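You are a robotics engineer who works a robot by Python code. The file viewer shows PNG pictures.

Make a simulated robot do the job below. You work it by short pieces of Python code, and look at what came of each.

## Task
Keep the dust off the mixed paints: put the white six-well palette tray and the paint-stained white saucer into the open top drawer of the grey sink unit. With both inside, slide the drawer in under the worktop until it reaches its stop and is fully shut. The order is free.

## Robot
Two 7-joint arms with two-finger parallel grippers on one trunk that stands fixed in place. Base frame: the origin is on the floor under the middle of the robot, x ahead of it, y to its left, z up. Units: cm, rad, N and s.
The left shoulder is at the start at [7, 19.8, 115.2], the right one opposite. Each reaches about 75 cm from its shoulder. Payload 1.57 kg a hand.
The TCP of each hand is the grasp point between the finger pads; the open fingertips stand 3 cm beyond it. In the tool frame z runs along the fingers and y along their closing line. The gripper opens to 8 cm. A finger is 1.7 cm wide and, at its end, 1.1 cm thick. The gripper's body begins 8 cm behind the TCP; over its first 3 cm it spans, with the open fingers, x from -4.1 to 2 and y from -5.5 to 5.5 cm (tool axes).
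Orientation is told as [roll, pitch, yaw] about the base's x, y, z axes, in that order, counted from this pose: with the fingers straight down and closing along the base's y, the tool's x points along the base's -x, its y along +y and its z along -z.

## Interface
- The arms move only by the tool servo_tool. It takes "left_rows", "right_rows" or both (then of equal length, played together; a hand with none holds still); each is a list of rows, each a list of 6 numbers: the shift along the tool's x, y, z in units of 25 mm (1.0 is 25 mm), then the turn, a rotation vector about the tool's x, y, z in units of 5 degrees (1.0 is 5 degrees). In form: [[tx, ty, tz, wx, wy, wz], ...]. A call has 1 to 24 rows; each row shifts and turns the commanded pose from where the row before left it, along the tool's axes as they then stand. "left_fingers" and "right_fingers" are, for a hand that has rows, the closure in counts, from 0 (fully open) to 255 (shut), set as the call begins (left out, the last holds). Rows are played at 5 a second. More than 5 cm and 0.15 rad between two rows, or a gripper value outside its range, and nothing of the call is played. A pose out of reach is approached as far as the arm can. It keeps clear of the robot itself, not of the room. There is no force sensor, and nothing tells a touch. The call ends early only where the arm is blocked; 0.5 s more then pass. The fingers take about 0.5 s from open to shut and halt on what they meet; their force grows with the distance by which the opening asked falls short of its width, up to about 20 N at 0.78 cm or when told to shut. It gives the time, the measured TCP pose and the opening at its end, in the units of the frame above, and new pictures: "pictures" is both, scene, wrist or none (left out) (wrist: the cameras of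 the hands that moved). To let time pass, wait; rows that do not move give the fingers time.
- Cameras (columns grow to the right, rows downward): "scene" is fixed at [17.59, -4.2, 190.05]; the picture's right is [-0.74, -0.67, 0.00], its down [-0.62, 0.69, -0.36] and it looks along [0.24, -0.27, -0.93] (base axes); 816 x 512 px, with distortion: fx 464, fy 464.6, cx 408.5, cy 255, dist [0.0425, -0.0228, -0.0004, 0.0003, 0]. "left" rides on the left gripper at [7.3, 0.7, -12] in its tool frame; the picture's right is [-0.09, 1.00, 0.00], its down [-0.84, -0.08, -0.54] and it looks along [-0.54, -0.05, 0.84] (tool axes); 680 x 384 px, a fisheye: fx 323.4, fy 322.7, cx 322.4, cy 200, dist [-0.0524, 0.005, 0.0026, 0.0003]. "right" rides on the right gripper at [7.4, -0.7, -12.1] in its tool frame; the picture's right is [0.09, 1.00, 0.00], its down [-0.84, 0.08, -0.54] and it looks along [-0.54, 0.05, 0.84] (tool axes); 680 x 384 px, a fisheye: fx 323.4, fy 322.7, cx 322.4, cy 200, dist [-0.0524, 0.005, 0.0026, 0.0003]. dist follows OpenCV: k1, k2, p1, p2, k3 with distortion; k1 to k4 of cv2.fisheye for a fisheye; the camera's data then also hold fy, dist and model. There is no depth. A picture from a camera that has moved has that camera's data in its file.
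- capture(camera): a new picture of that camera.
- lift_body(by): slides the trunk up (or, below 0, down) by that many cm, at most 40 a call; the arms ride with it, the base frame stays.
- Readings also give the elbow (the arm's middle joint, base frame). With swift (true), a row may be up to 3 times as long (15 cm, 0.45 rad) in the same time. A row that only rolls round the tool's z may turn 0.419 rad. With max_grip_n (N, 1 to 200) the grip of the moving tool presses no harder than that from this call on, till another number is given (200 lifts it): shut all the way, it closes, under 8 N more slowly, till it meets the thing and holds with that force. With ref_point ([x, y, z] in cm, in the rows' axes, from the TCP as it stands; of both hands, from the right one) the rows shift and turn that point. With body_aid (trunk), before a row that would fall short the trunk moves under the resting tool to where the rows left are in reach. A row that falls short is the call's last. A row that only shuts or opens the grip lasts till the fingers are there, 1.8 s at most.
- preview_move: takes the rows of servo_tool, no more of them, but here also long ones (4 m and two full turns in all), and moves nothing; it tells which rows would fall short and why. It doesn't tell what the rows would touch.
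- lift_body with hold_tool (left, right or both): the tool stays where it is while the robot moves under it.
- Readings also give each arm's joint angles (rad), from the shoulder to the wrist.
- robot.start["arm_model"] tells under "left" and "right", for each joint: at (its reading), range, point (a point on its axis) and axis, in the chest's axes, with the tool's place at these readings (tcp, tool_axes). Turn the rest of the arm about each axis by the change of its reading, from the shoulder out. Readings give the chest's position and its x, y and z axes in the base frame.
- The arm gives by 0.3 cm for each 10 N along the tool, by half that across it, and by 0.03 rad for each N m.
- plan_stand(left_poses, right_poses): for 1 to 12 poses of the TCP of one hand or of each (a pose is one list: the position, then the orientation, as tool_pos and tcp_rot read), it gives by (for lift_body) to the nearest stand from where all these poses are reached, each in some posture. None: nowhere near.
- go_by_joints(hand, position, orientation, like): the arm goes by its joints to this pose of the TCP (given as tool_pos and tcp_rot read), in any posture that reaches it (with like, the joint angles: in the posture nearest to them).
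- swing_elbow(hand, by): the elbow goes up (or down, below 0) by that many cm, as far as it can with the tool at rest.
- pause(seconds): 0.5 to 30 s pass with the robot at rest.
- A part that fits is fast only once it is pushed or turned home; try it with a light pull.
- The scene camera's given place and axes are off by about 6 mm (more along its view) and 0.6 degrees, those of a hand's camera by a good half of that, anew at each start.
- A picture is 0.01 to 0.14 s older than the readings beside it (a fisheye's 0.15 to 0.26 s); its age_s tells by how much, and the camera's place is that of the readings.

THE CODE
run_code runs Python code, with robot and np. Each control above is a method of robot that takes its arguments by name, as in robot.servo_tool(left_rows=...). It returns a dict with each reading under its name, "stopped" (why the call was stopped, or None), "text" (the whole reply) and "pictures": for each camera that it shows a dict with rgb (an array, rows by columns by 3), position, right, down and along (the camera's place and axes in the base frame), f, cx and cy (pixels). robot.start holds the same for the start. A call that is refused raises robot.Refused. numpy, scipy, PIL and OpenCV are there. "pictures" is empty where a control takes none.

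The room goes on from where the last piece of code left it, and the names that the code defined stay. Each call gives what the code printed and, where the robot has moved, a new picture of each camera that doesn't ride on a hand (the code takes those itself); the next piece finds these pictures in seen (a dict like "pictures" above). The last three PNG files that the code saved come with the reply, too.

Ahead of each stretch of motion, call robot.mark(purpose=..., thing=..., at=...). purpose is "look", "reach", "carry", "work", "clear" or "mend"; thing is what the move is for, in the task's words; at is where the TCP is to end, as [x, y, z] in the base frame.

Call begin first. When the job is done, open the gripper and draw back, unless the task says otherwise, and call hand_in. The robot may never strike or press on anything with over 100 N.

Request:
begin()

```text
The code runs in /workdir/runs/start0.
t: 0.0
left_tool_pos: [42.7, -3.43, 110.79]
left_tcp_rot: [0.0, 0.0, 0.002]
left_gripper_width: 8.02
left_joint angles: [1.848, 0.209, -1.314, 1.583, 1.859, -1.871, 1.454]
left_elbow: [30.79, 22.68, 122.89]
right_tool_pos: [24.78, -30.2, 118.82]
right_tcp_rot: [0.002, -0.002, 0.0]
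right_gripper_width: 8.0
right_joint angles: [0.635, 2.061, 0.002, 1.923, -0.901, 2.012, -2.798]
right_elbow: [2.58, -41.89, 126.41]
trunk travel left (down, up): [-72.5, 21.5]
chest position: [0.2, -0.19, 114.99]
chest axes: [[1.0, 0.0002, -0.0019], [-0.0002, 1.0, 0.0012], [0.0019, -0.0012, 1.0]]
at 0 s; pictures: scene
```

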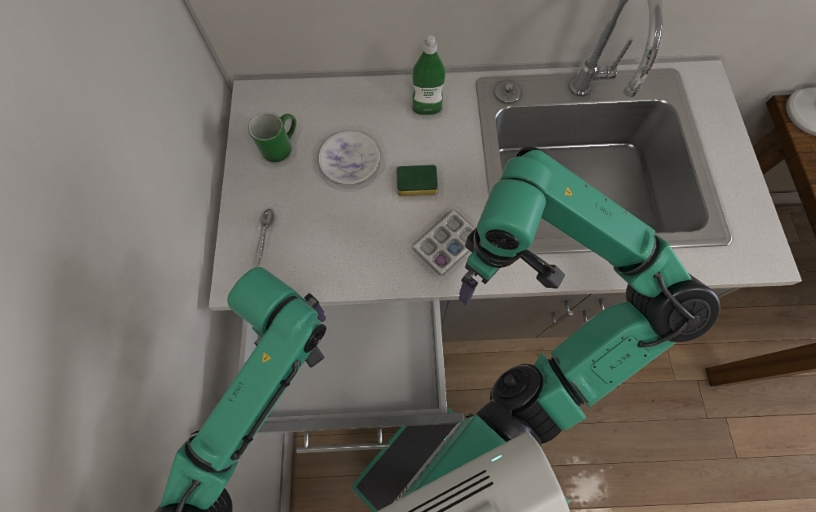

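```python
import pprint, os
from PIL import Image
s=robot.start
for k,v in s.items():
    if k=='pictures':
        for c,p in v.items():
            print(c,{a:(b if a!='rgb' else b.shape) for a,b in p.items()})
    else: print(k,v)
P0={}
for c in ['scene','left','right']:
    r=robot.capture(camera=c)
    P0[c]=r['pictures'][c]
    print(c,{a:(b if a!='rgb' else b.shape) for a,b in P0[c].items()})
Image.fromarray(P0['left']['rgb']).resize((1360,768),Image.LANCZOS).save('l.png')
Image.fromarray(P0['right']['rgb']).resize((1360,768),Image.LANCZOS).save('r.png')
Image.fromarray(P0['scene']['rgb']).resize((1632,1024),Image.LANCZOS).save('s.png')
```

```text
stopped None
text t: 0.0
left_tool_pos: [42.7, -3.43, 110.79]
left_tcp_rot: [0.0, 0.0, 0.002]
left_gripper_width: 8.02
left_joint angles: [1.848, 0.209, -1.314, 1.583, 1.859, -1.871, 1.454]
left_elbow: [30.79, 22.68, 122.89]
right_tool_pos: [24.78, -30.2, 118.82]
right_tcp_rot: [0.002, -0.002, 0.0]
right_gripper_width: 8.0
right_joint angles: [0.635, 2.061, 0.002, 1.923, -0.901, 2.012, -2.798]
right_elbow: [2.58, -41.89, 126.41]
trunk travel left (down, up): [-72.5, 21.5]
chest position: [0.2, -0.19, 114.99]
chest axes: [[1.0, 0.0002, -0.0019], [-0.0002, 1.0, 0.0012], [0.0019, -0.0012, 1.0]]
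t 0.0
left_tool_pos [42.7, -3.43, 110.79]
left_tcp_rot [0.0, 0.0, 0.002]
left_gripper_width 8.02
left_joint angles [1.848, 0.209, -1.314, 1.583, 1.859, -1.871, 1.454]
left_elbow [30.79, 22.68, 122.89]
right_tool_pos [24.78, -30.2, 118.82]
right_tcp_rot [0.002, -0.002, 0.0]
right_gripper_width 8.0
right_joint angles [0.635, 2.061, 0.002, 1.923, -0.901, 2.012, -2.798]
right_elbow [2.58, -41.89, 126.41]
trunk travel left (down, up) [-72.5, 21.5]
chest position [0.2, -0.19, 114.99]
chest axes [[1.0, 0.0002, -0.0019], [-0.0002, 1.0, 0.0012], [0.0019, -0.0012, 1.0]]
scene {'position': array([ 17.59,  -4.2 , 190.05]), 'right': array([-0.7422, -0.6701,  0.    ]), 'down': array([-0.6239,  0.691 , -0.365 ]), 'along': array([ 0.2446, -0.2709, -0.931 ]), 'f': 464.0, 'cx': 408.5, 'cy': 255.0, 'fy': 464.6, 'dist': array([ 0.0425, -0.0228, -0.0004,  0.0003,  0.    ]), 'model': 'radial', 'age_s': 0.097, 'rgb': (512, 816, 3)}
right {'position': array([ 17.68, -31.01, 130.98]), 'right': array([-0.091 ,  0.9958,  0.0012]), 'down': array([0.8376, 0.0759, 0.541 ]), 'along': array([ 0.5387,  0.0503, -0.841 ]), 'f': 323.4, 'cx': 322.4, 'cy': 200.0, 'fy': 322.7, 'dist': array([-0.0524,  0.005 ,  0.0026,  0.0003]), 'model': 'fisheye', 'age_s': 0.243, 'rgb': (384, 680, 3)}
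left {'position': array([ 35.16,  -2.95, 122.82]), 'right': array([ 9.160e-02,  9.958e-01, -7.000e-04]), 'down': array([ 0.8372, -0.0766,  0.5415]), 'along': array([ 0.5392, -0.0501, -0.8407]), 'f': 323.4, 'cx': 322.4, 'cy': 200.0, 'fy': 322.7, 'dist': array([-0.0524,  0.005 ,  0.0026,  0.0003]), 'model': 'fisheye', 'age_s': 0.183, 'rgb': (384, 680, 3)}
arm_model {'left': {'at': [1.84918, 0.20961, -1.31458, 1.58214, 1.8586, -1.87047, 1.45334], 'range': [[-1.15192, 2.96706], [-0.40143, 2.56563], [-2.56563, 2.56563], [0.03491, 2.51327], [-2.86234, 2.86234], [-2.00713, 2.00713], [-3.00197, 3.00197]], 'point': [[6.78, 13.49, 0.03], [6.78, 19.98, 0.02], [13.83, 21.54, 2.04], [30.61, 22.56, 7.61], [34.25, 14.46, 11.08], [42.14, -3.25, 16.86], [42.16, -3.26, 11.36]], 'axis': [[0.0, -1.0, 0.0012], [-0.2766, 0.0012, 0.961], [-0.9399, -0.2085, -0.2703], [0.3183, -0.2491, -0.9147], [-0.1127, 0.9481, -0.2974], [-0.9929, -0.1189, -0.0028], [-0.0031, 0.002, 1.0]], 'slides': [False, False, False, False, False, False, False], 'tcp': [42.2, -3.29, -4.14], 'tool_axes': [[-1.0, -0.0017, -0.0031], [-0.0017, 1.0, -0.002], [0.0031, -0.002, -1.0]]}, 'right': {'at': [0.63547, 2.06158, 0.00244, 1.92283, -0.90111, 2.01202, -2.79724], 'range': [[-1.15192, 2.96706], [-0.40143, 2.56563], [-2.56563, 2.56563], [0.03491, 2.51327], [-2.86234, 2.86234], [-2.00713, 2.00713], [-3.00197, 3.00197]], 'point': [[6.78, -13.21, 0.06], [6.78, -19.7, 0.07], [4.68, -26.3, 2.91], [2.0, -41.71, 11.22], [9.8, -41.22, 16.7], [24.34, -29.89, 25.01], [24.36, -29.89, 19.51]], 'axis': [[0.0, -1.0, 0.0012], [-0.8037, -0.0007, -0.5951], [-0.2805, -0.8815, 0.3798], [-0.5268, 0.4722, 0.7068], [0.8499, 0.3057, 0.4292], [-0.3375, 0.9413, -0.0021], [0.003, -0.0012, -1.0]], 'slides': [False, False, False, False, False, False, False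], 'tcp': [24.4, -29.91, 4.01], 'tool_axes': [[-1.0, 0.0, -0.003], [0.0, 1.0, -0.0012], [0.003, -0.0012, -1.0]]}}
scene {'position': array([ 17.59,  -4.2 , 190.05]), 'right': array([-0.7422, -0.6701,  0.    ]), 'down': array([-0.6239,  0.691 , -0.365 ]), 'along': array([ 0.2446, -0.2709, -0.931 ]), 'f': 464.0, 'cx': 408.5, 'cy': 255.0, 'fy': 464.6, 'dist': array([ 0.0425, -0.0228, -0.0004,  0.0003,  0.    ]), 'model': 'radial', 'age_s': 0.097, 'rgb': (512, 816, 3)}
left {'position': array([ 35.16,  -2.95, 122.82]), 'right': array([ 9.160e-02,  9.958e-01, -7.000e-04]), 'down': array([ 0.8372, -0.0766,  0.5415]), 'along': array([ 0.5392, -0.0501, -0.8407]), 'f': 323.4, 'cx': 322.4, 'cy': 200.0, 'fy': 322.7, 'dist': array([-0.0524,  0.005 ,  0.0026,  0.0003]), 'model': 'fisheye', 'age_s': 0.183, 'rgb': (384, 680, 3)}
right {'position': array([ 17.68, -31.01, 130.98]), 'right': array([-0.091 ,  0.9958,  0.0012]), 'down': array([0.8376, 0.0759, 0.541 ]), 'along': array([ 0.5387,  0.0503, -0.841 ]), 'f': 323.4, 'cx': 322.4, 'cy': 200.0, 'fy': 322.7, 'dist': array([-0.0524,  0.005 ,  0.0026,  0.0003]), 'model': 'fisheye', 'age_s': 0.243, 'rgb': (384, 680, 3)}
at 0 s; pictures: l.png, r.png, s.png
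```

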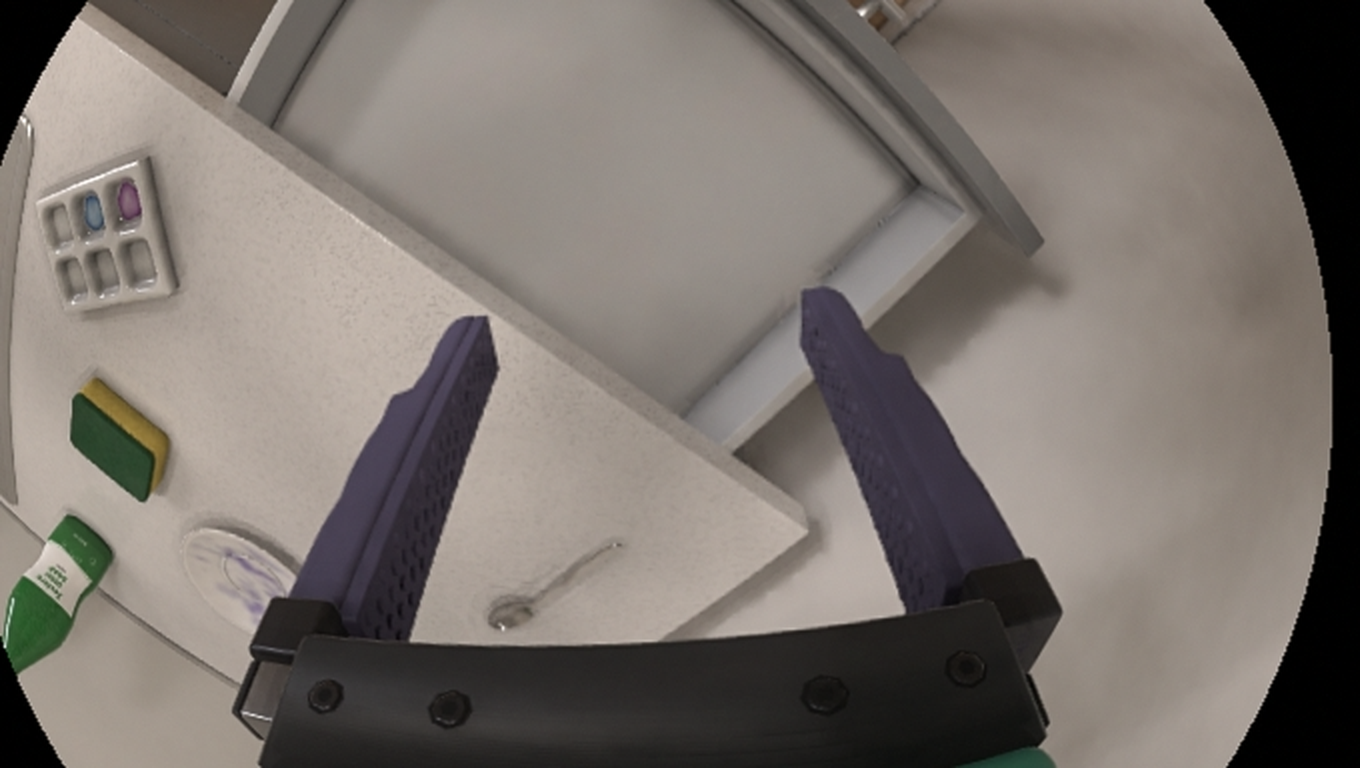

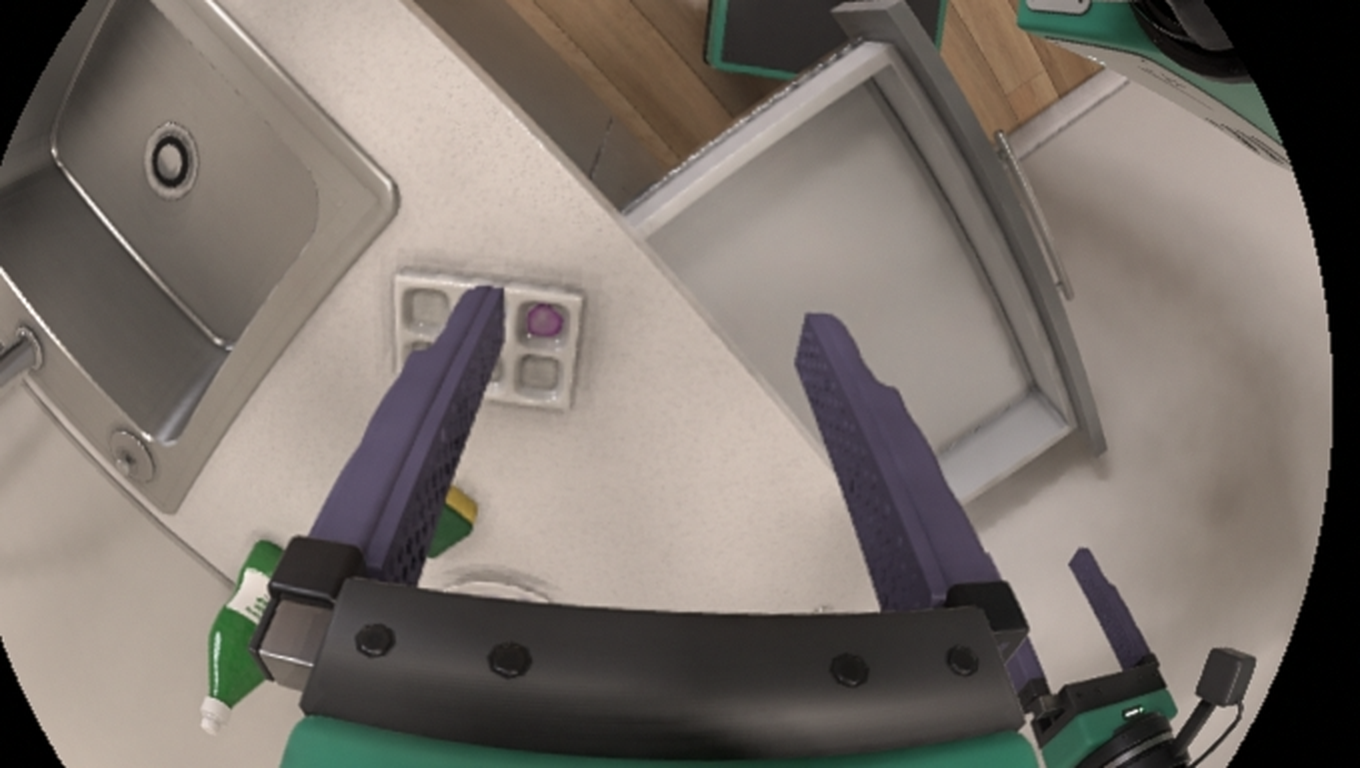

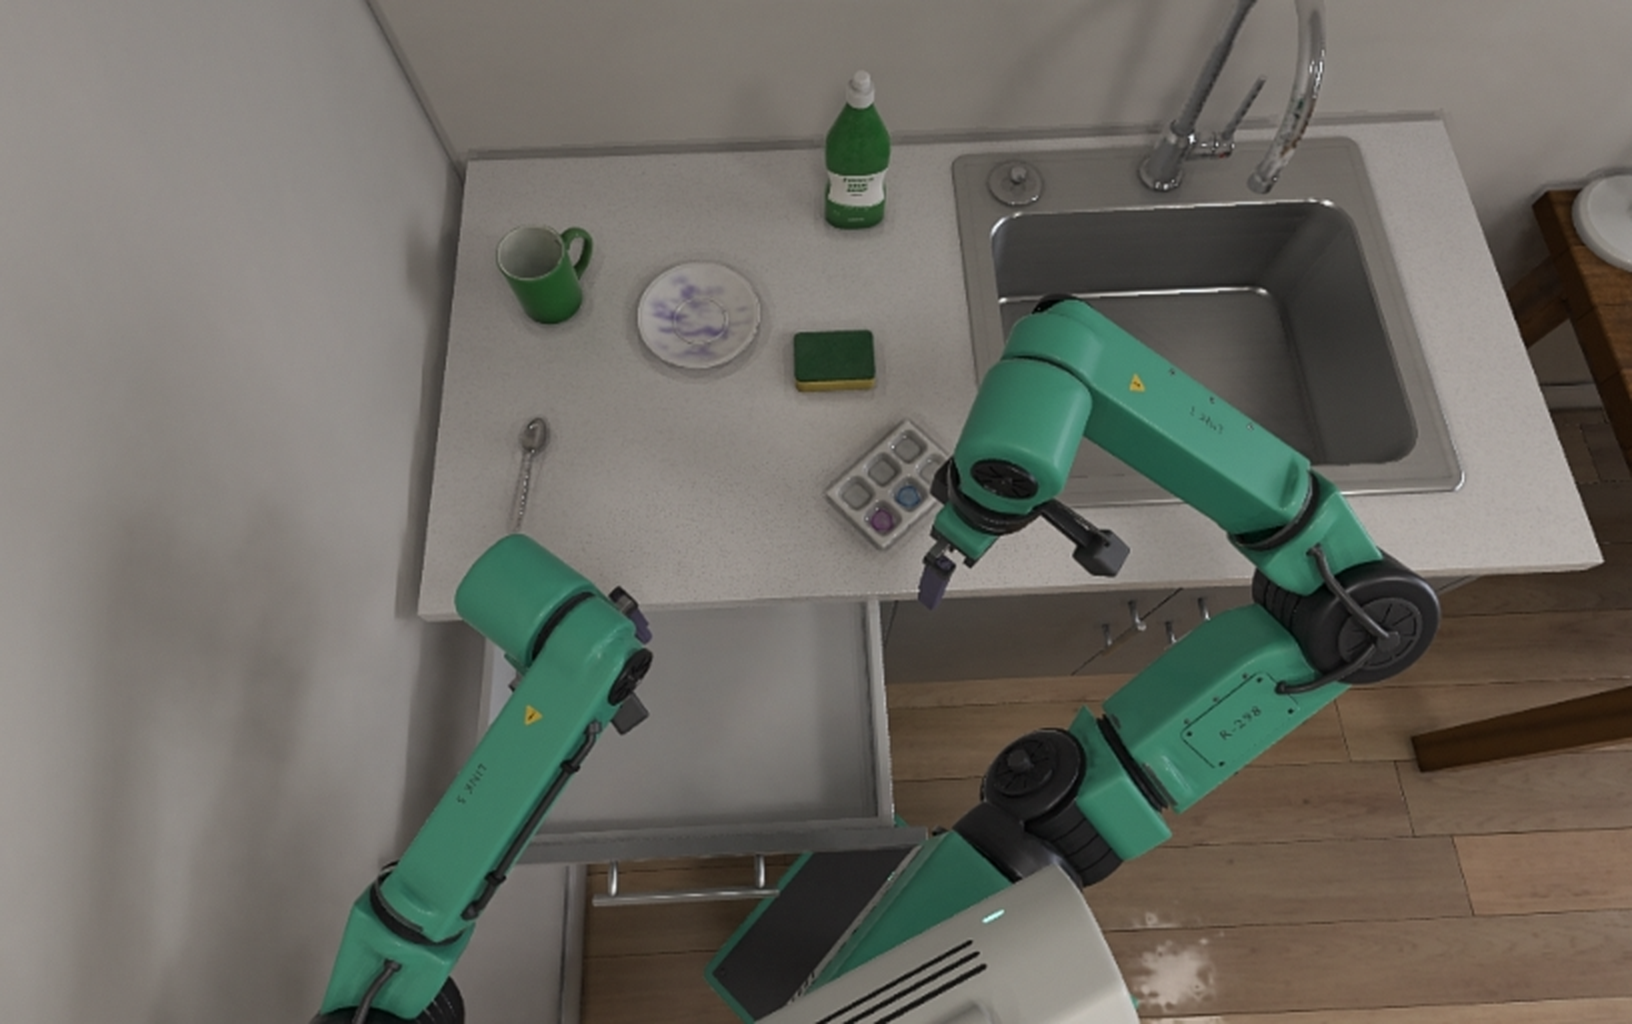

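```python
import cv2
from scipy.spatial.transform import Rotation as Rot
from scipy.optimize import least_squares
from PIL import ImageDraw
np.set_printoptions(precision=2,suppress=True,linewidth=160)
def Kof(p): return np.array([[p['f'],0,p['cx']],[0,p['fy'],p['cy']],[0,0,1.]])
def Rof(p):
    R=np.array([p['right'],p['down'],p['along']],float)
    u,_,vt=np.linalg.svd(R); return u@vt
def ray(p,uv):
    a=np.array(uv,float).reshape(-1,1,2)
    if p['model']=='fisheye': n=cv2.fisheye.undistortPoints(a,Kof(p),np.array(p['dist'],float))
    else: n=cv2.undistortPoints(a,Kof(p),np.array(p['dist'],float))
    n=n.reshape(-1,2); d=np.c_[n,np.ones(len(n))]@Rof(p)
    d/=np.linalg.norm(d,axis=1,keepdims=True)
    return d[0] if np.ndim(uv)==1 else d
def proj(p,X):
    X=np.array(X,float); one=X.ndim==1
    c=(X.reshape(-1,3)-p['position'])@Rof(p).T
    if p['model']=='fisheye':
        r=np.hypot(c[:,0],c[:,1]); th=np.arctan2(r,c[:,2]); k=p['dist']
        td=th*(1+k[0]*th**2+k[1]*th**4+k[2]*th**6+k[3]*th**8)
        uv=np.c_[p['f']*td*c[:,0]/r+p['cx'],p['fy']*td*c[:,1]/r+p['cy']]
    else:
        uv=cv2.projectPoints(c.reshape(-1,1,3),np.zeros(3),np.zeros(3),Kof(p),np.array(p['dist'],float))[0].reshape(-1,2)
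    return uv[0] if one else uv
def onz(p,uv,z):
    d=ray(p,uv); t=(z-p['position'][2])/d[...,2]
    return p['position']+d*np.expand_dims(t,-1)
def tri(obs):
    A=np.zeros((3,3));b=np.zeros(3)
    for p,uv in obs:
        d=ray(p,uv);M=np.eye(3)-np.outer(d,d);A+=M;b+=M@p['position']
    X=np.linalg.solve(A,b)
    return X,[np.round(proj(p,X)-np.array(uv),1) for p,uv in obs]
def crop(p,box,sc,name,pts=None,grid=10,gamma=1.0):
    x0,y0,x1,y1=box
    a=p['rgb'][y0:y1,x0:x1].astype(float)/255
    a=(a**gamma*255).astype(np.uint8)
    im=Image.fromarray(a).resize(((x1-x0)*sc,(y1-y0)*sc),Image.BICUBIC)
    d=ImageDraw.Draw(im)
    if grid:
        for x in range((x0//grid+1)*grid,x1,grid):
            X=(x-x0+.5)*sc; d.line([X,0,X,8],fill=(255,255,0)); d.text((X+2,8),str(x),fill=(255,255,0))
        for y in range((y0//grid+1)*grid,y1,grid):
            Y=(y-y0+.5)*sc; d.line([0,Y,8,Y],fill=(255,255,0)); d.text((10,Y-5),str(y),fill=(255,255,0))
    if pts is not None:
        for u,v in pts:
            X=(u-x0+.5)*sc;Y=(v-y0+.5)*sc; d.ellipse([X-2,Y-2,X+2,Y+2],fill=(255,0,0))
    if name: im.save(name)
    return im
crop(P0['scene'],(300,115,500,290),6,'a.png')
crop(P0['left'],(0,50,170,330),5,'b.png')
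crop(P0['right'],(180,110,320,230),8,'c.png')
```

```text
at 0 s; pictures: a.png, b.png, c.png
```

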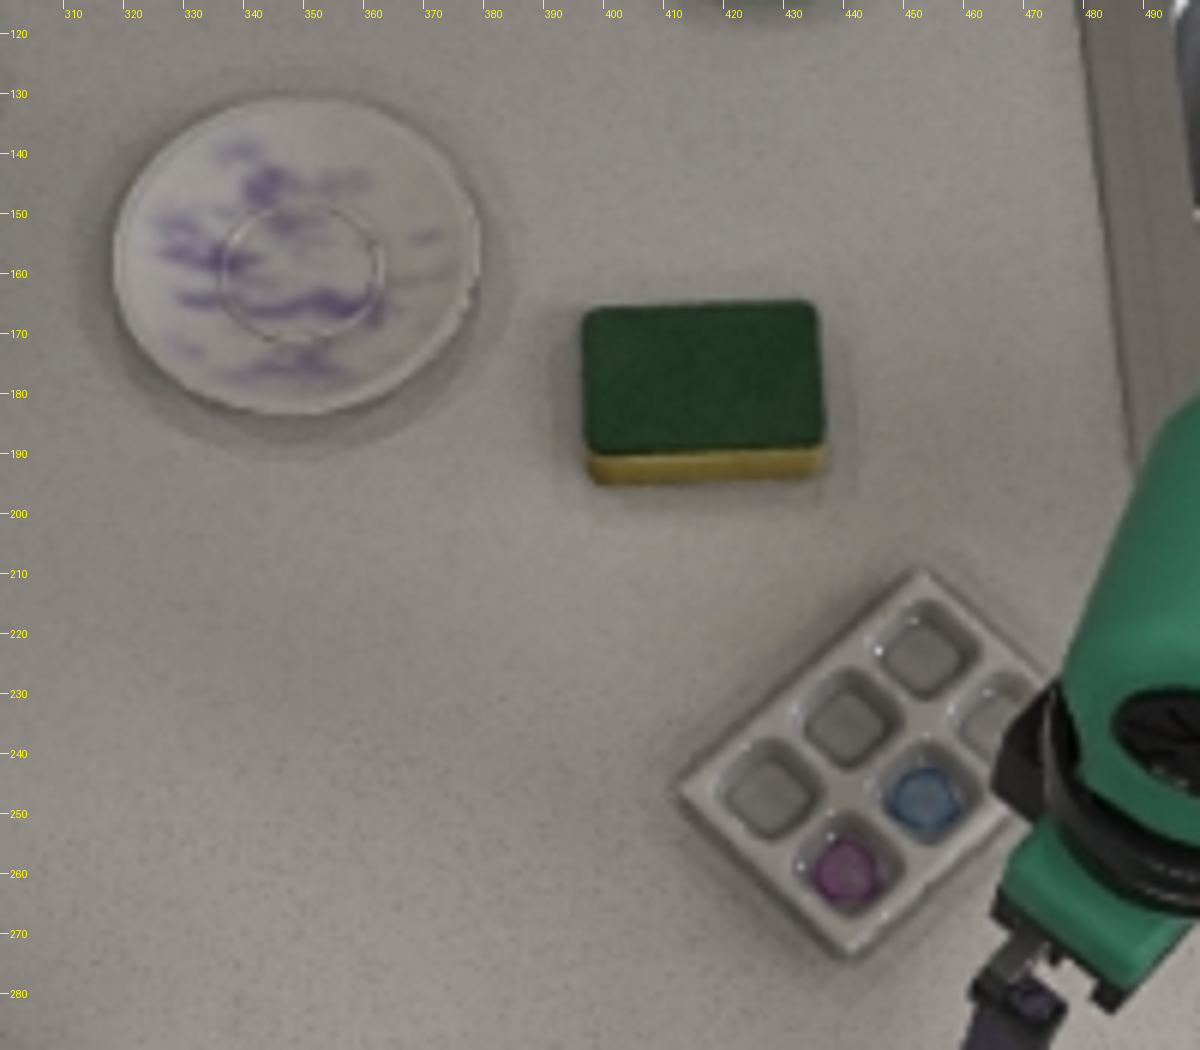

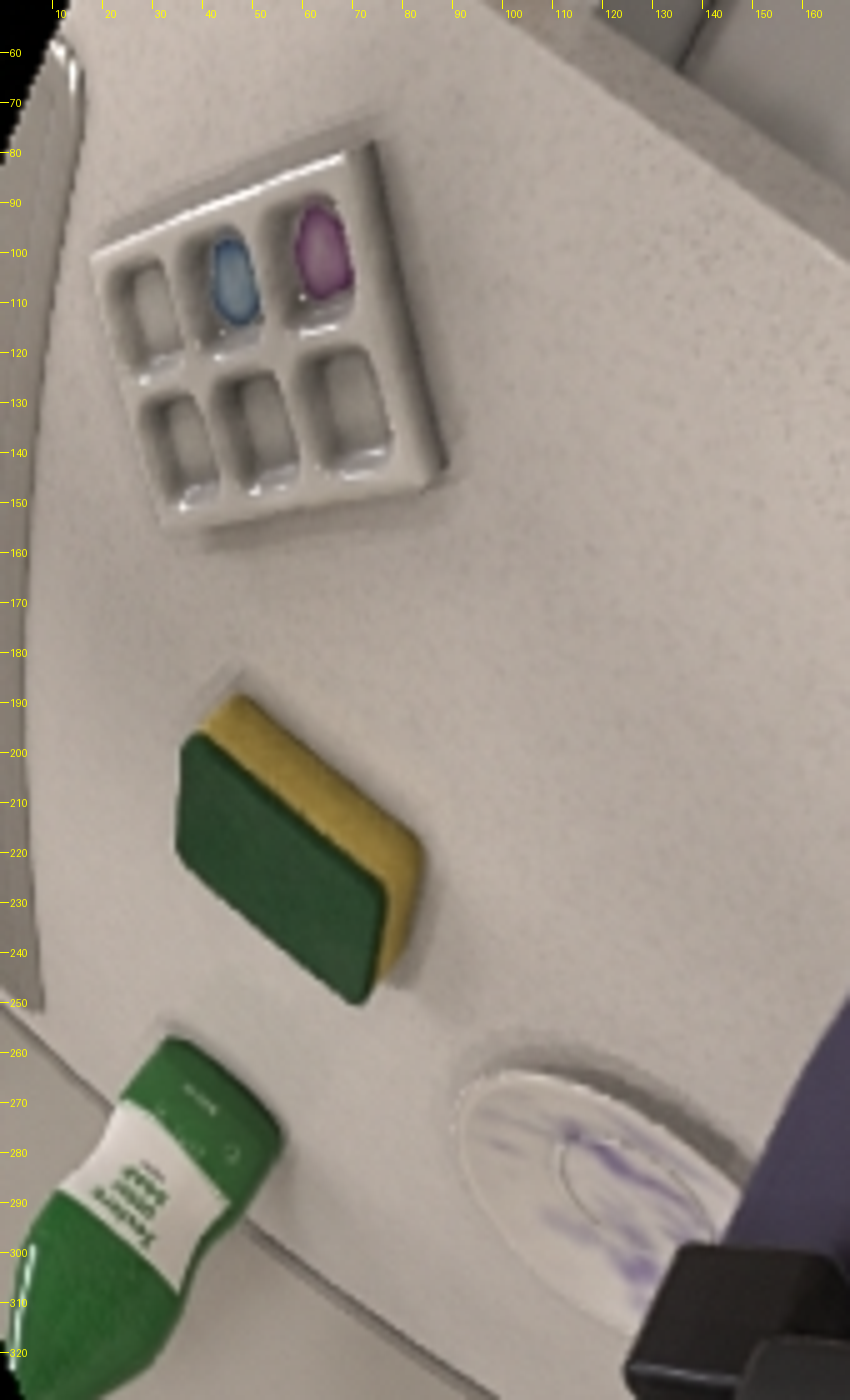

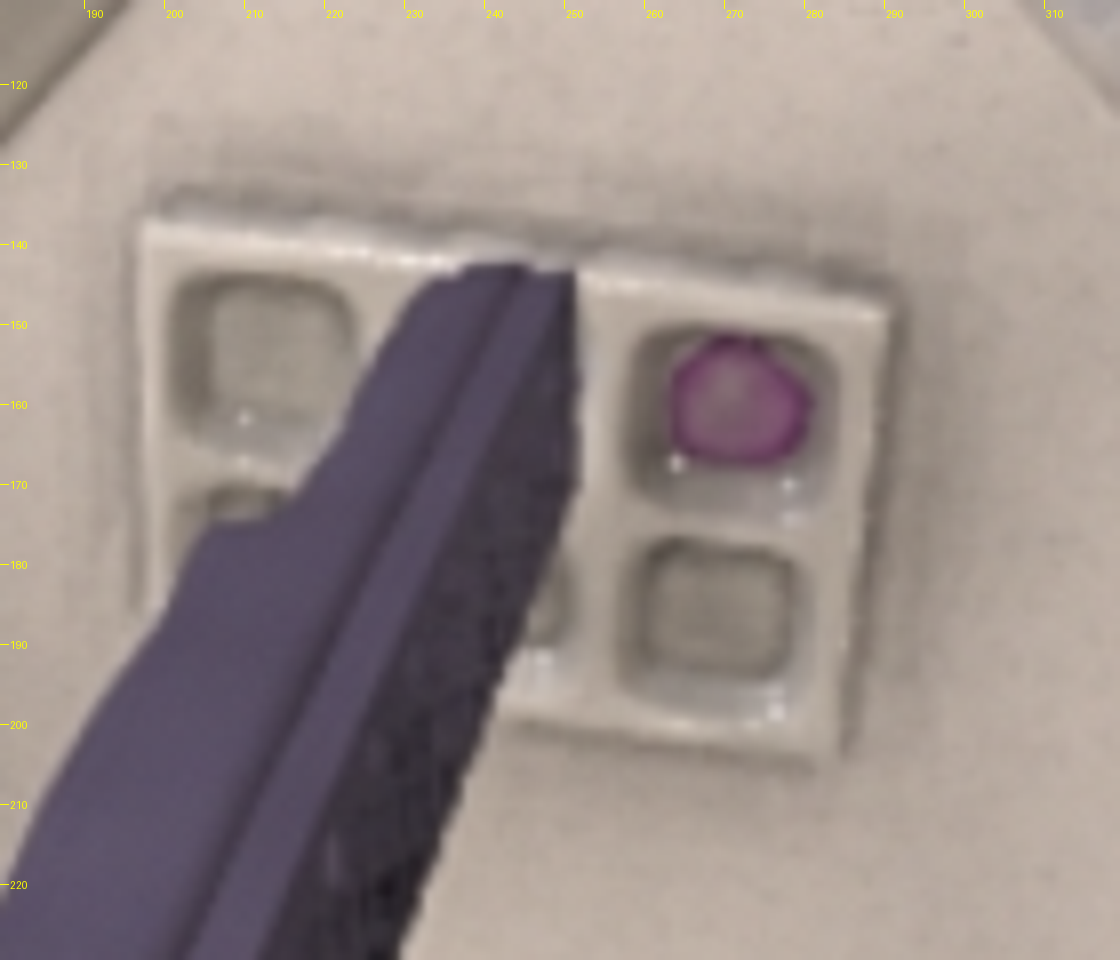

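```python
S,L,R_=P0['scene'],P0['left'],P0['right']
pts={
'pal_A(purple corner)':[(S,(441,272.5)),(L,(71,78.5)),(R_,(289.5,148))],
'pal_B':[(S,(413,246.5)),(L,(84.5,147)),(R_,(284,204))],
'pal_C':[(S,(453,209.5)),(L,(32.5,155.5))],
'pal_D':[(L,(18,101)),(R_,(197,137))],
'purple':[(S,(440.3,259.7)),(L,(64.3,100)),(R_,(271.8,159.7))],
'blue':[(S,(453.3,247.7)),(L,(46.5,106))],
'sponge_fl':[(S,(397.5,189.5)),(L,(76.5,226))],
'sponge_fr':[(S,(436,188)),(L,(38,196.5))],
'saucer_c':[(S,(349.5,160)),(L,(126.5,288.5))],
'counter_corner':[(S,(209.5,307.5)),(L,(403.5,266))],
}
for k,o in pts.items(): print(k,*tri(o))
crop(S,(200,280,480,470),5,'a.png',gamma=.8)
crop(L,(330,0,550,290),5,'b.png')
crop(R_,(290,0,580,270),4,'c.png')
```

```text
pal_A(purple corner) [ 34.86 -33.98  92.04] [array([-0.5,  2.3]), array([-1.3,  2.9]), array([-1.9, -0.4])]
pal_B [ 43.78 -34.46  92.39] [array([-0.8,  1.4]), array([-0.4, -0.3]), array([-2.2,  1. ])]
pal_C [ 43.08 -48.32  91.91] [array([0.6, 0.6]), array([0.2, 1.3])]
pal_D [ 33.8  -46.41  92.59] [array([ 0.1, -0.3]), array([-0.1,  0.3])]
purple [ 37.04 -36.36  91.81] [array([-0.3,  1.9]), array([-0.4,  1.3]), array([-2.1,  0.7])]
blue [ 36.86 -41.08  91.38] [array([0.6, 0.8]), array([-0. ,  1.6])]
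sponge_fl [ 55.91 -43.13  93.  ] [array([1.1, 0.6]), array([0.8, 1.7])]
sponge_fr [ 49.33 -49.23  93.6 ] [array([0.5, 0.4]), array([0.3, 0.9])]
saucer_c [ 71.43 -42.01  91.02] [array([0.2, 0. ]), array([0.2, 0.2])]
counter_corner [67.33  5.3  91.42] [array([-0.4,  0.7]), array([-1. ,  0.4])]
at 0 s; pictures: a.png, b.png, c.png
```

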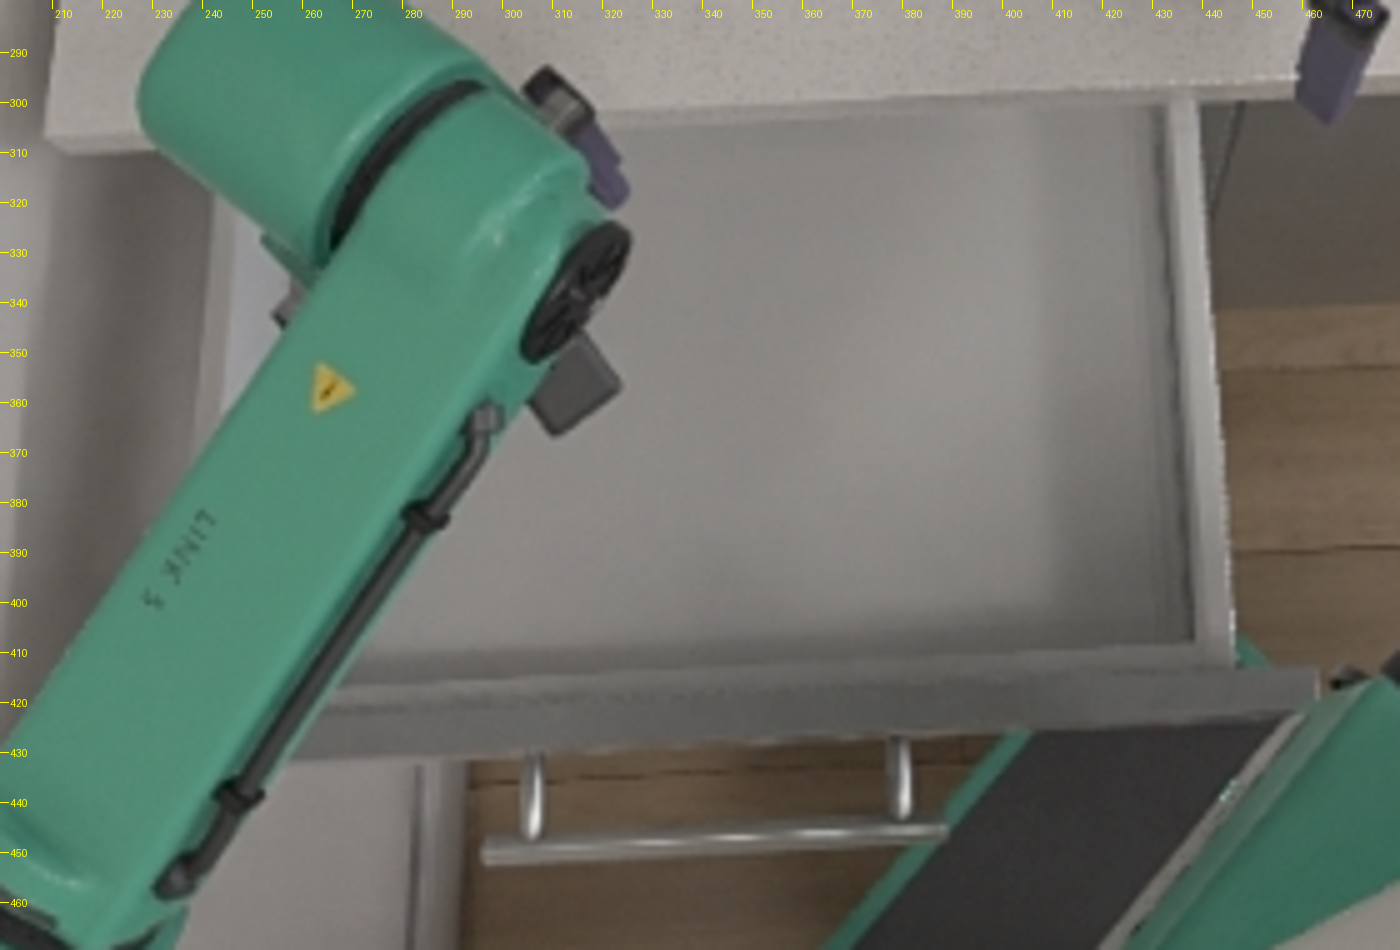

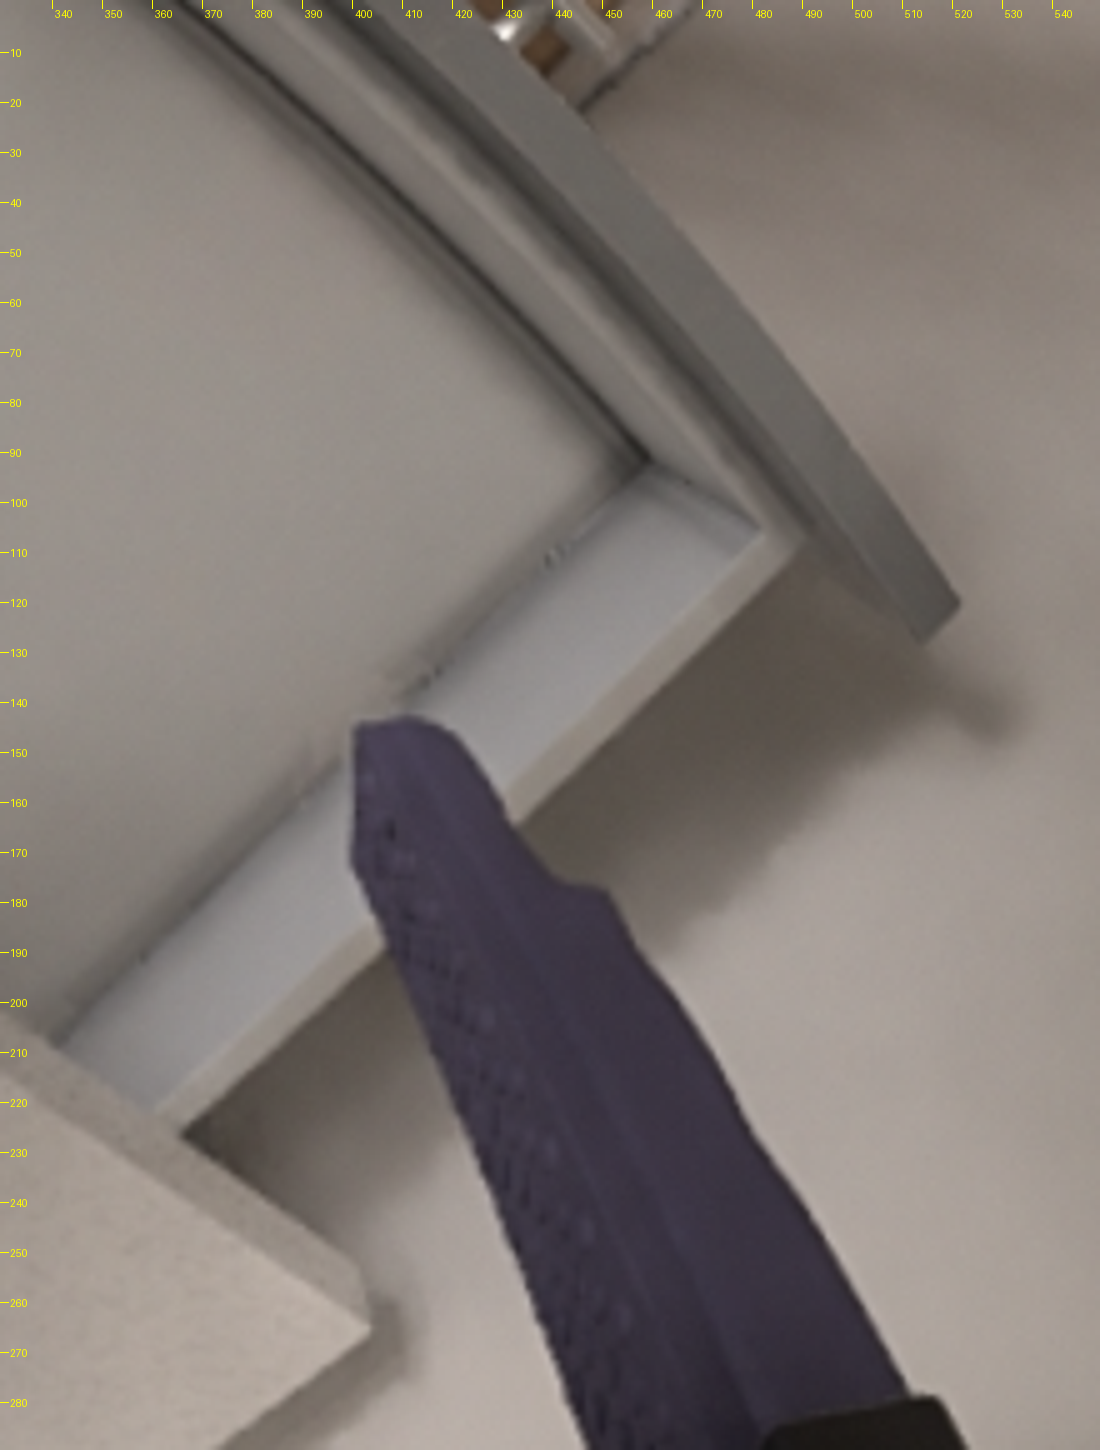

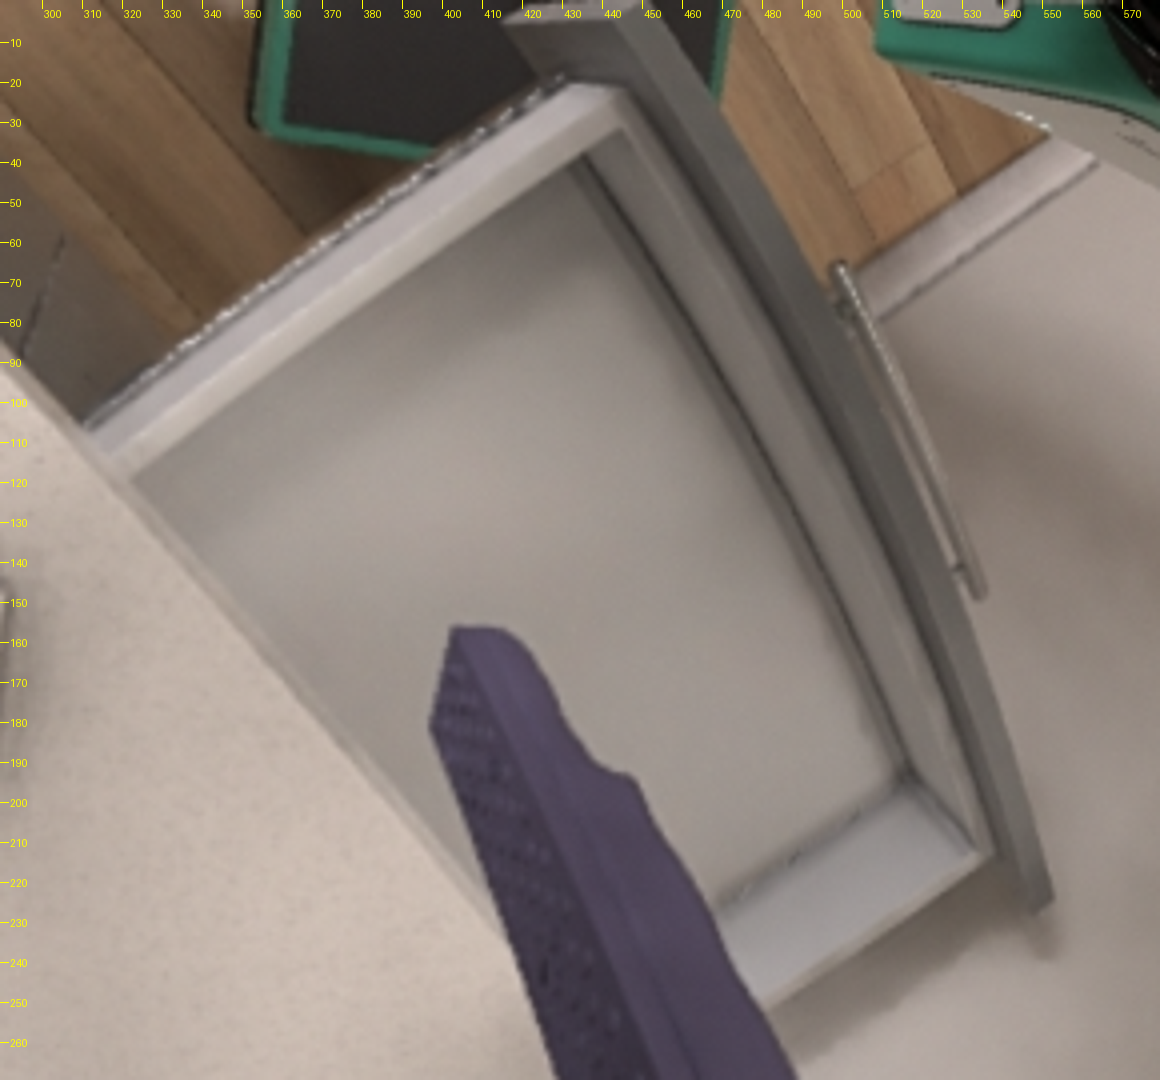

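```python
pts2={
'floor_FL':[(L,(459.5,91.5)),(R_,(516.5,193))],
'wall_top_FL':[(L,(482,106)),(R_,(533.5,212.5))],
'front_top_L_out':[(L,(521.5,120)),(R_,(553,224))],
'front_top_L_in':[(L,(514,128)),(R_,(547.5,227.5))],
'wall_top_FR':[(S,(438.7,408.3)),(R_,(445,31))],
'handle_L':[(S,(296,450.5)),(R_,(534.5,149))],
'handle_R':[(S,(389,445.5)),(R_,(498.5,65))],
'front_top_R_in':[(S,(463,413)),(R_,(436,3))],
}
for k,o in pts2.items(): print(k,*tri(o))
for z in (90,91,92):
    print(z,onz(S,[(209.5,307.5),(400,297.5),(600,289),(800,281),(234,80),(720,60)],z))
print('L edge',onz(L,[(403.5,266),(330,211),(170,102.5),(97,50)],91))
print('R edge',onz(R_,[(290,88),(322,123),(412,228)],91))
```

```text
floor_FL [47.22 17.76 75.27] [array([-0.2,  0.3]), array([ 0.2, -0.2])]
wall_top_FL [47.07 17.77 83.64] [array([-0.1,  0.1]), array([ 0.1, -0.1])]
front_top_L_out [48.14 23.33 86.09] [array([ 0., -0.]), array([-0.,  0.])]
front_top_L_in [49.47 22.45 85.71] [array([ 0.2, -0.3]), array([-0.2,  0.2])]
wall_top_FR [ 16.61 -12.98  84.34] [array([0.5, 0.4]), array([-0.1,  0.8])]
handle_L [34.04 13.94 80.17] [array([0.1, 0.2]), array([-0.1,  0.2])]
handle_R [19.72 -0.26 80.44] [array([0.1, 0.1]), array([-0. ,  0.2])]
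front_top_R_in [ 12.46 -15.57  85.93] [array([-0.5, -0.4]), array([ 0. , -0.8])]
90 [[  68.1     5.28   90.  ]
 [  38.46  -24.48   90.  ]
 [   6.62  -55.95   90.  ]
 [ -24.94  -87.04   90.  ]
 [ 112.44  -39.31   90.  ]
 [  19.17 -132.04   90.  ]]
91 [[  67.59    5.19   91.  ]
 [  38.25  -24.27   91.  ]
 [   6.73  -55.43   91.  ]
 [ -24.51  -86.22   91.  ]
 [ 111.49  -38.96   91.  ]
 [  19.16 -130.76   91.  ]]
92 [[  67.09    5.09   92.  ]
 [  38.04  -24.07   92.  ]
 [   6.84  -54.92   92.  ]
 [ -24.09  -85.39   92.  ]
 [ 110.54  -38.61   92.  ]
 [  19.14 -129.48   92.  ]]
L edge [[ 67.69   5.55  91.  ]
 [ 57.21  -4.09  91.  ]
 [ 41.38 -20.29  91.  ]
 [ 32.5  -29.02  91.  ]]
R edge [[ 26.99 -34.19  91.  ]
 [ 31.42 -29.76  91.  ]
 [ 47.34 -13.73  91.  ]]
at 0 s; pictures: none, as the robot has not moved
```

```python
c45=np.sqrt(.5)
eA=np.array([c45,-c45,0]);eB=np.array([c45,c45,0]);eZ=np.array([0,0,1.])
def toU(X): X=np.array(X,float); return np.stack([X@eA,X@eB,X@eZ],-1)
def U(a,b,z): return a*eA+b*eB+z*eZ
print('skirting',toU(onz(S,[(292,440),(290,508)],0)))
print('wall corner line', toU(onz(S,[(232,82)],91)))
print('mug base',onz(S,(276,150),91),toU(onz(S,(276,150),91)),'bottle',onz(S,(427,107),91))
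R0=np.diag([-1.,1,-1])
def rpy2R(r): return Rot.from_euler('xyz',r).as_matrix()@R0
def R2rpy(R): return Rot.from_matrix(R@R0.T).as_euler('xyz')
state={}
def upd(r):
    for k,v in r.items():
        if k not in('pictures','text'): state[k]=v
    return r
upd(robot.start)
def pose(h): return np.array(state[h+'_tool_pos'],float),rpy2R(state[h+'_tcp_rot'])
AM=robot.start['arm_model']
def fk(h,q,chest=None):
    m=AM[h]; T=np.eye(4); pts=[];axs=[];Ts=[]
    C=np.eye(4);C[:3,:3]=np.array(state['chest axes']).T;C[:3,3]=state['chest position'] if chest is None else chest
    T=C.copy()
    for i in range(7):
        a=np.array(m['axis'][i]);a/=np.linalg.norm(a);p=np.array(m['point'][i])
        pts.append(T[:3,:3]@p+T[:3,3]);axs.append(T[:3,:3]@a)
        Ri=Rot.from_rotvec(a*(q[i]-m['at'][i])).as_matrix()
        M=np.eye(4);M[:3,:3]=Ri;M[:3,3]=p-Ri@p;T=T@M;Ts.append(T.copy())
    return T[:3,:3]@np.array(m['tcp'])+T[:3,3],T[:3,:3]@np.array(m['tool_axes']).T,np.array(pts),np.array(axs),Ts
for h in('left','right'):
    o=fk(h,state[h+'_joint angles']);print(o[0],o[2])
def path(p0,Ra,wps,step=3.0,astep=7.5):
    """poses along waypoints [(p,R),...], linear"""
    out=[];p,R=p0,Ra
    for w in wps:
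        q,Q=np.array(w[0],float),w[1]
        rv=Rot.from_matrix(R.T@Q).as_rotvec()
        n=w[2] if len(w)>2 else max(1,int(np.ceil(max(np.linalg.norm(q-p)/step,np.degrees(np.linalg.norm(rv))/astep))))
        for i in range(1,n+1): out.append((p+(q-p)*i/n,R@Rot.from_rotvec(rv*i/n).as_matrix()))
        p,R=q,Q
    return out
def rows_of(p,R,poses):
    rows=[]
    for q,Q in poses:
        rows.append([float(x) for x in np.r_[R.T@(q-p)/2.5,np.degrees(Rot.from_matrix(R.T@Q).as_rotvec())/5]]);p,R=q,Q
    return rows
def Ryaw(d): return rpy2R([0,0,np.radians(d)])
p,R=pose('right')
rows=rows_of(p,R,path(p,R,[((37,-41,102),Ryaw(-93))]))
r=robot.preview_move(right_rows=rows);print(r)
crop(S,(310,122,390,192),12,'a.png',grid=5)
crop(L,(80,250,160,325),12,'b.png',grid=5)
crop(R_,(200,270,290,310),12,'c.png',grid=5)
```

```text
skirting [[17.13 53.49  0.  ]
 [-5.37 53.15  0.  ]]
wall corner line [[105.74  51.76  91.  ]]
mug base [ 87.1  -31.72  91.  ] [84.01 39.16 91.  ] bottle [ 67.77 -66.97  91.  ]
[ 42.34  -3.49 110.73] [[  6.98  13.3  115.02]
 [  6.98  19.79 115.02]
 [ 14.03  21.35 117.02]
 [ 30.83  22.35 122.54]
 [ 34.47  14.24 125.99]
 [ 42.35  -3.48 131.73]
 [ 42.35  -3.49 126.23]]
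[ 24.62 -30.1  118.89] [[  6.98 -13.4  115.02]
 [  6.98 -19.89 115.02]
 [  4.89 -26.49 117.86]
 [  2.24 -41.92 126.15]
 [ 10.06 -41.44 131.61]
 [ 24.62 -30.11 139.89]
 [ 24.62 -30.1  134.39]]
{'stopped': None, 'text': 'every row is in reach', 'every row is in reach': '', 'pictures': {}}
at 0 s; pictures: scene, a.png, b.png, c.png
```

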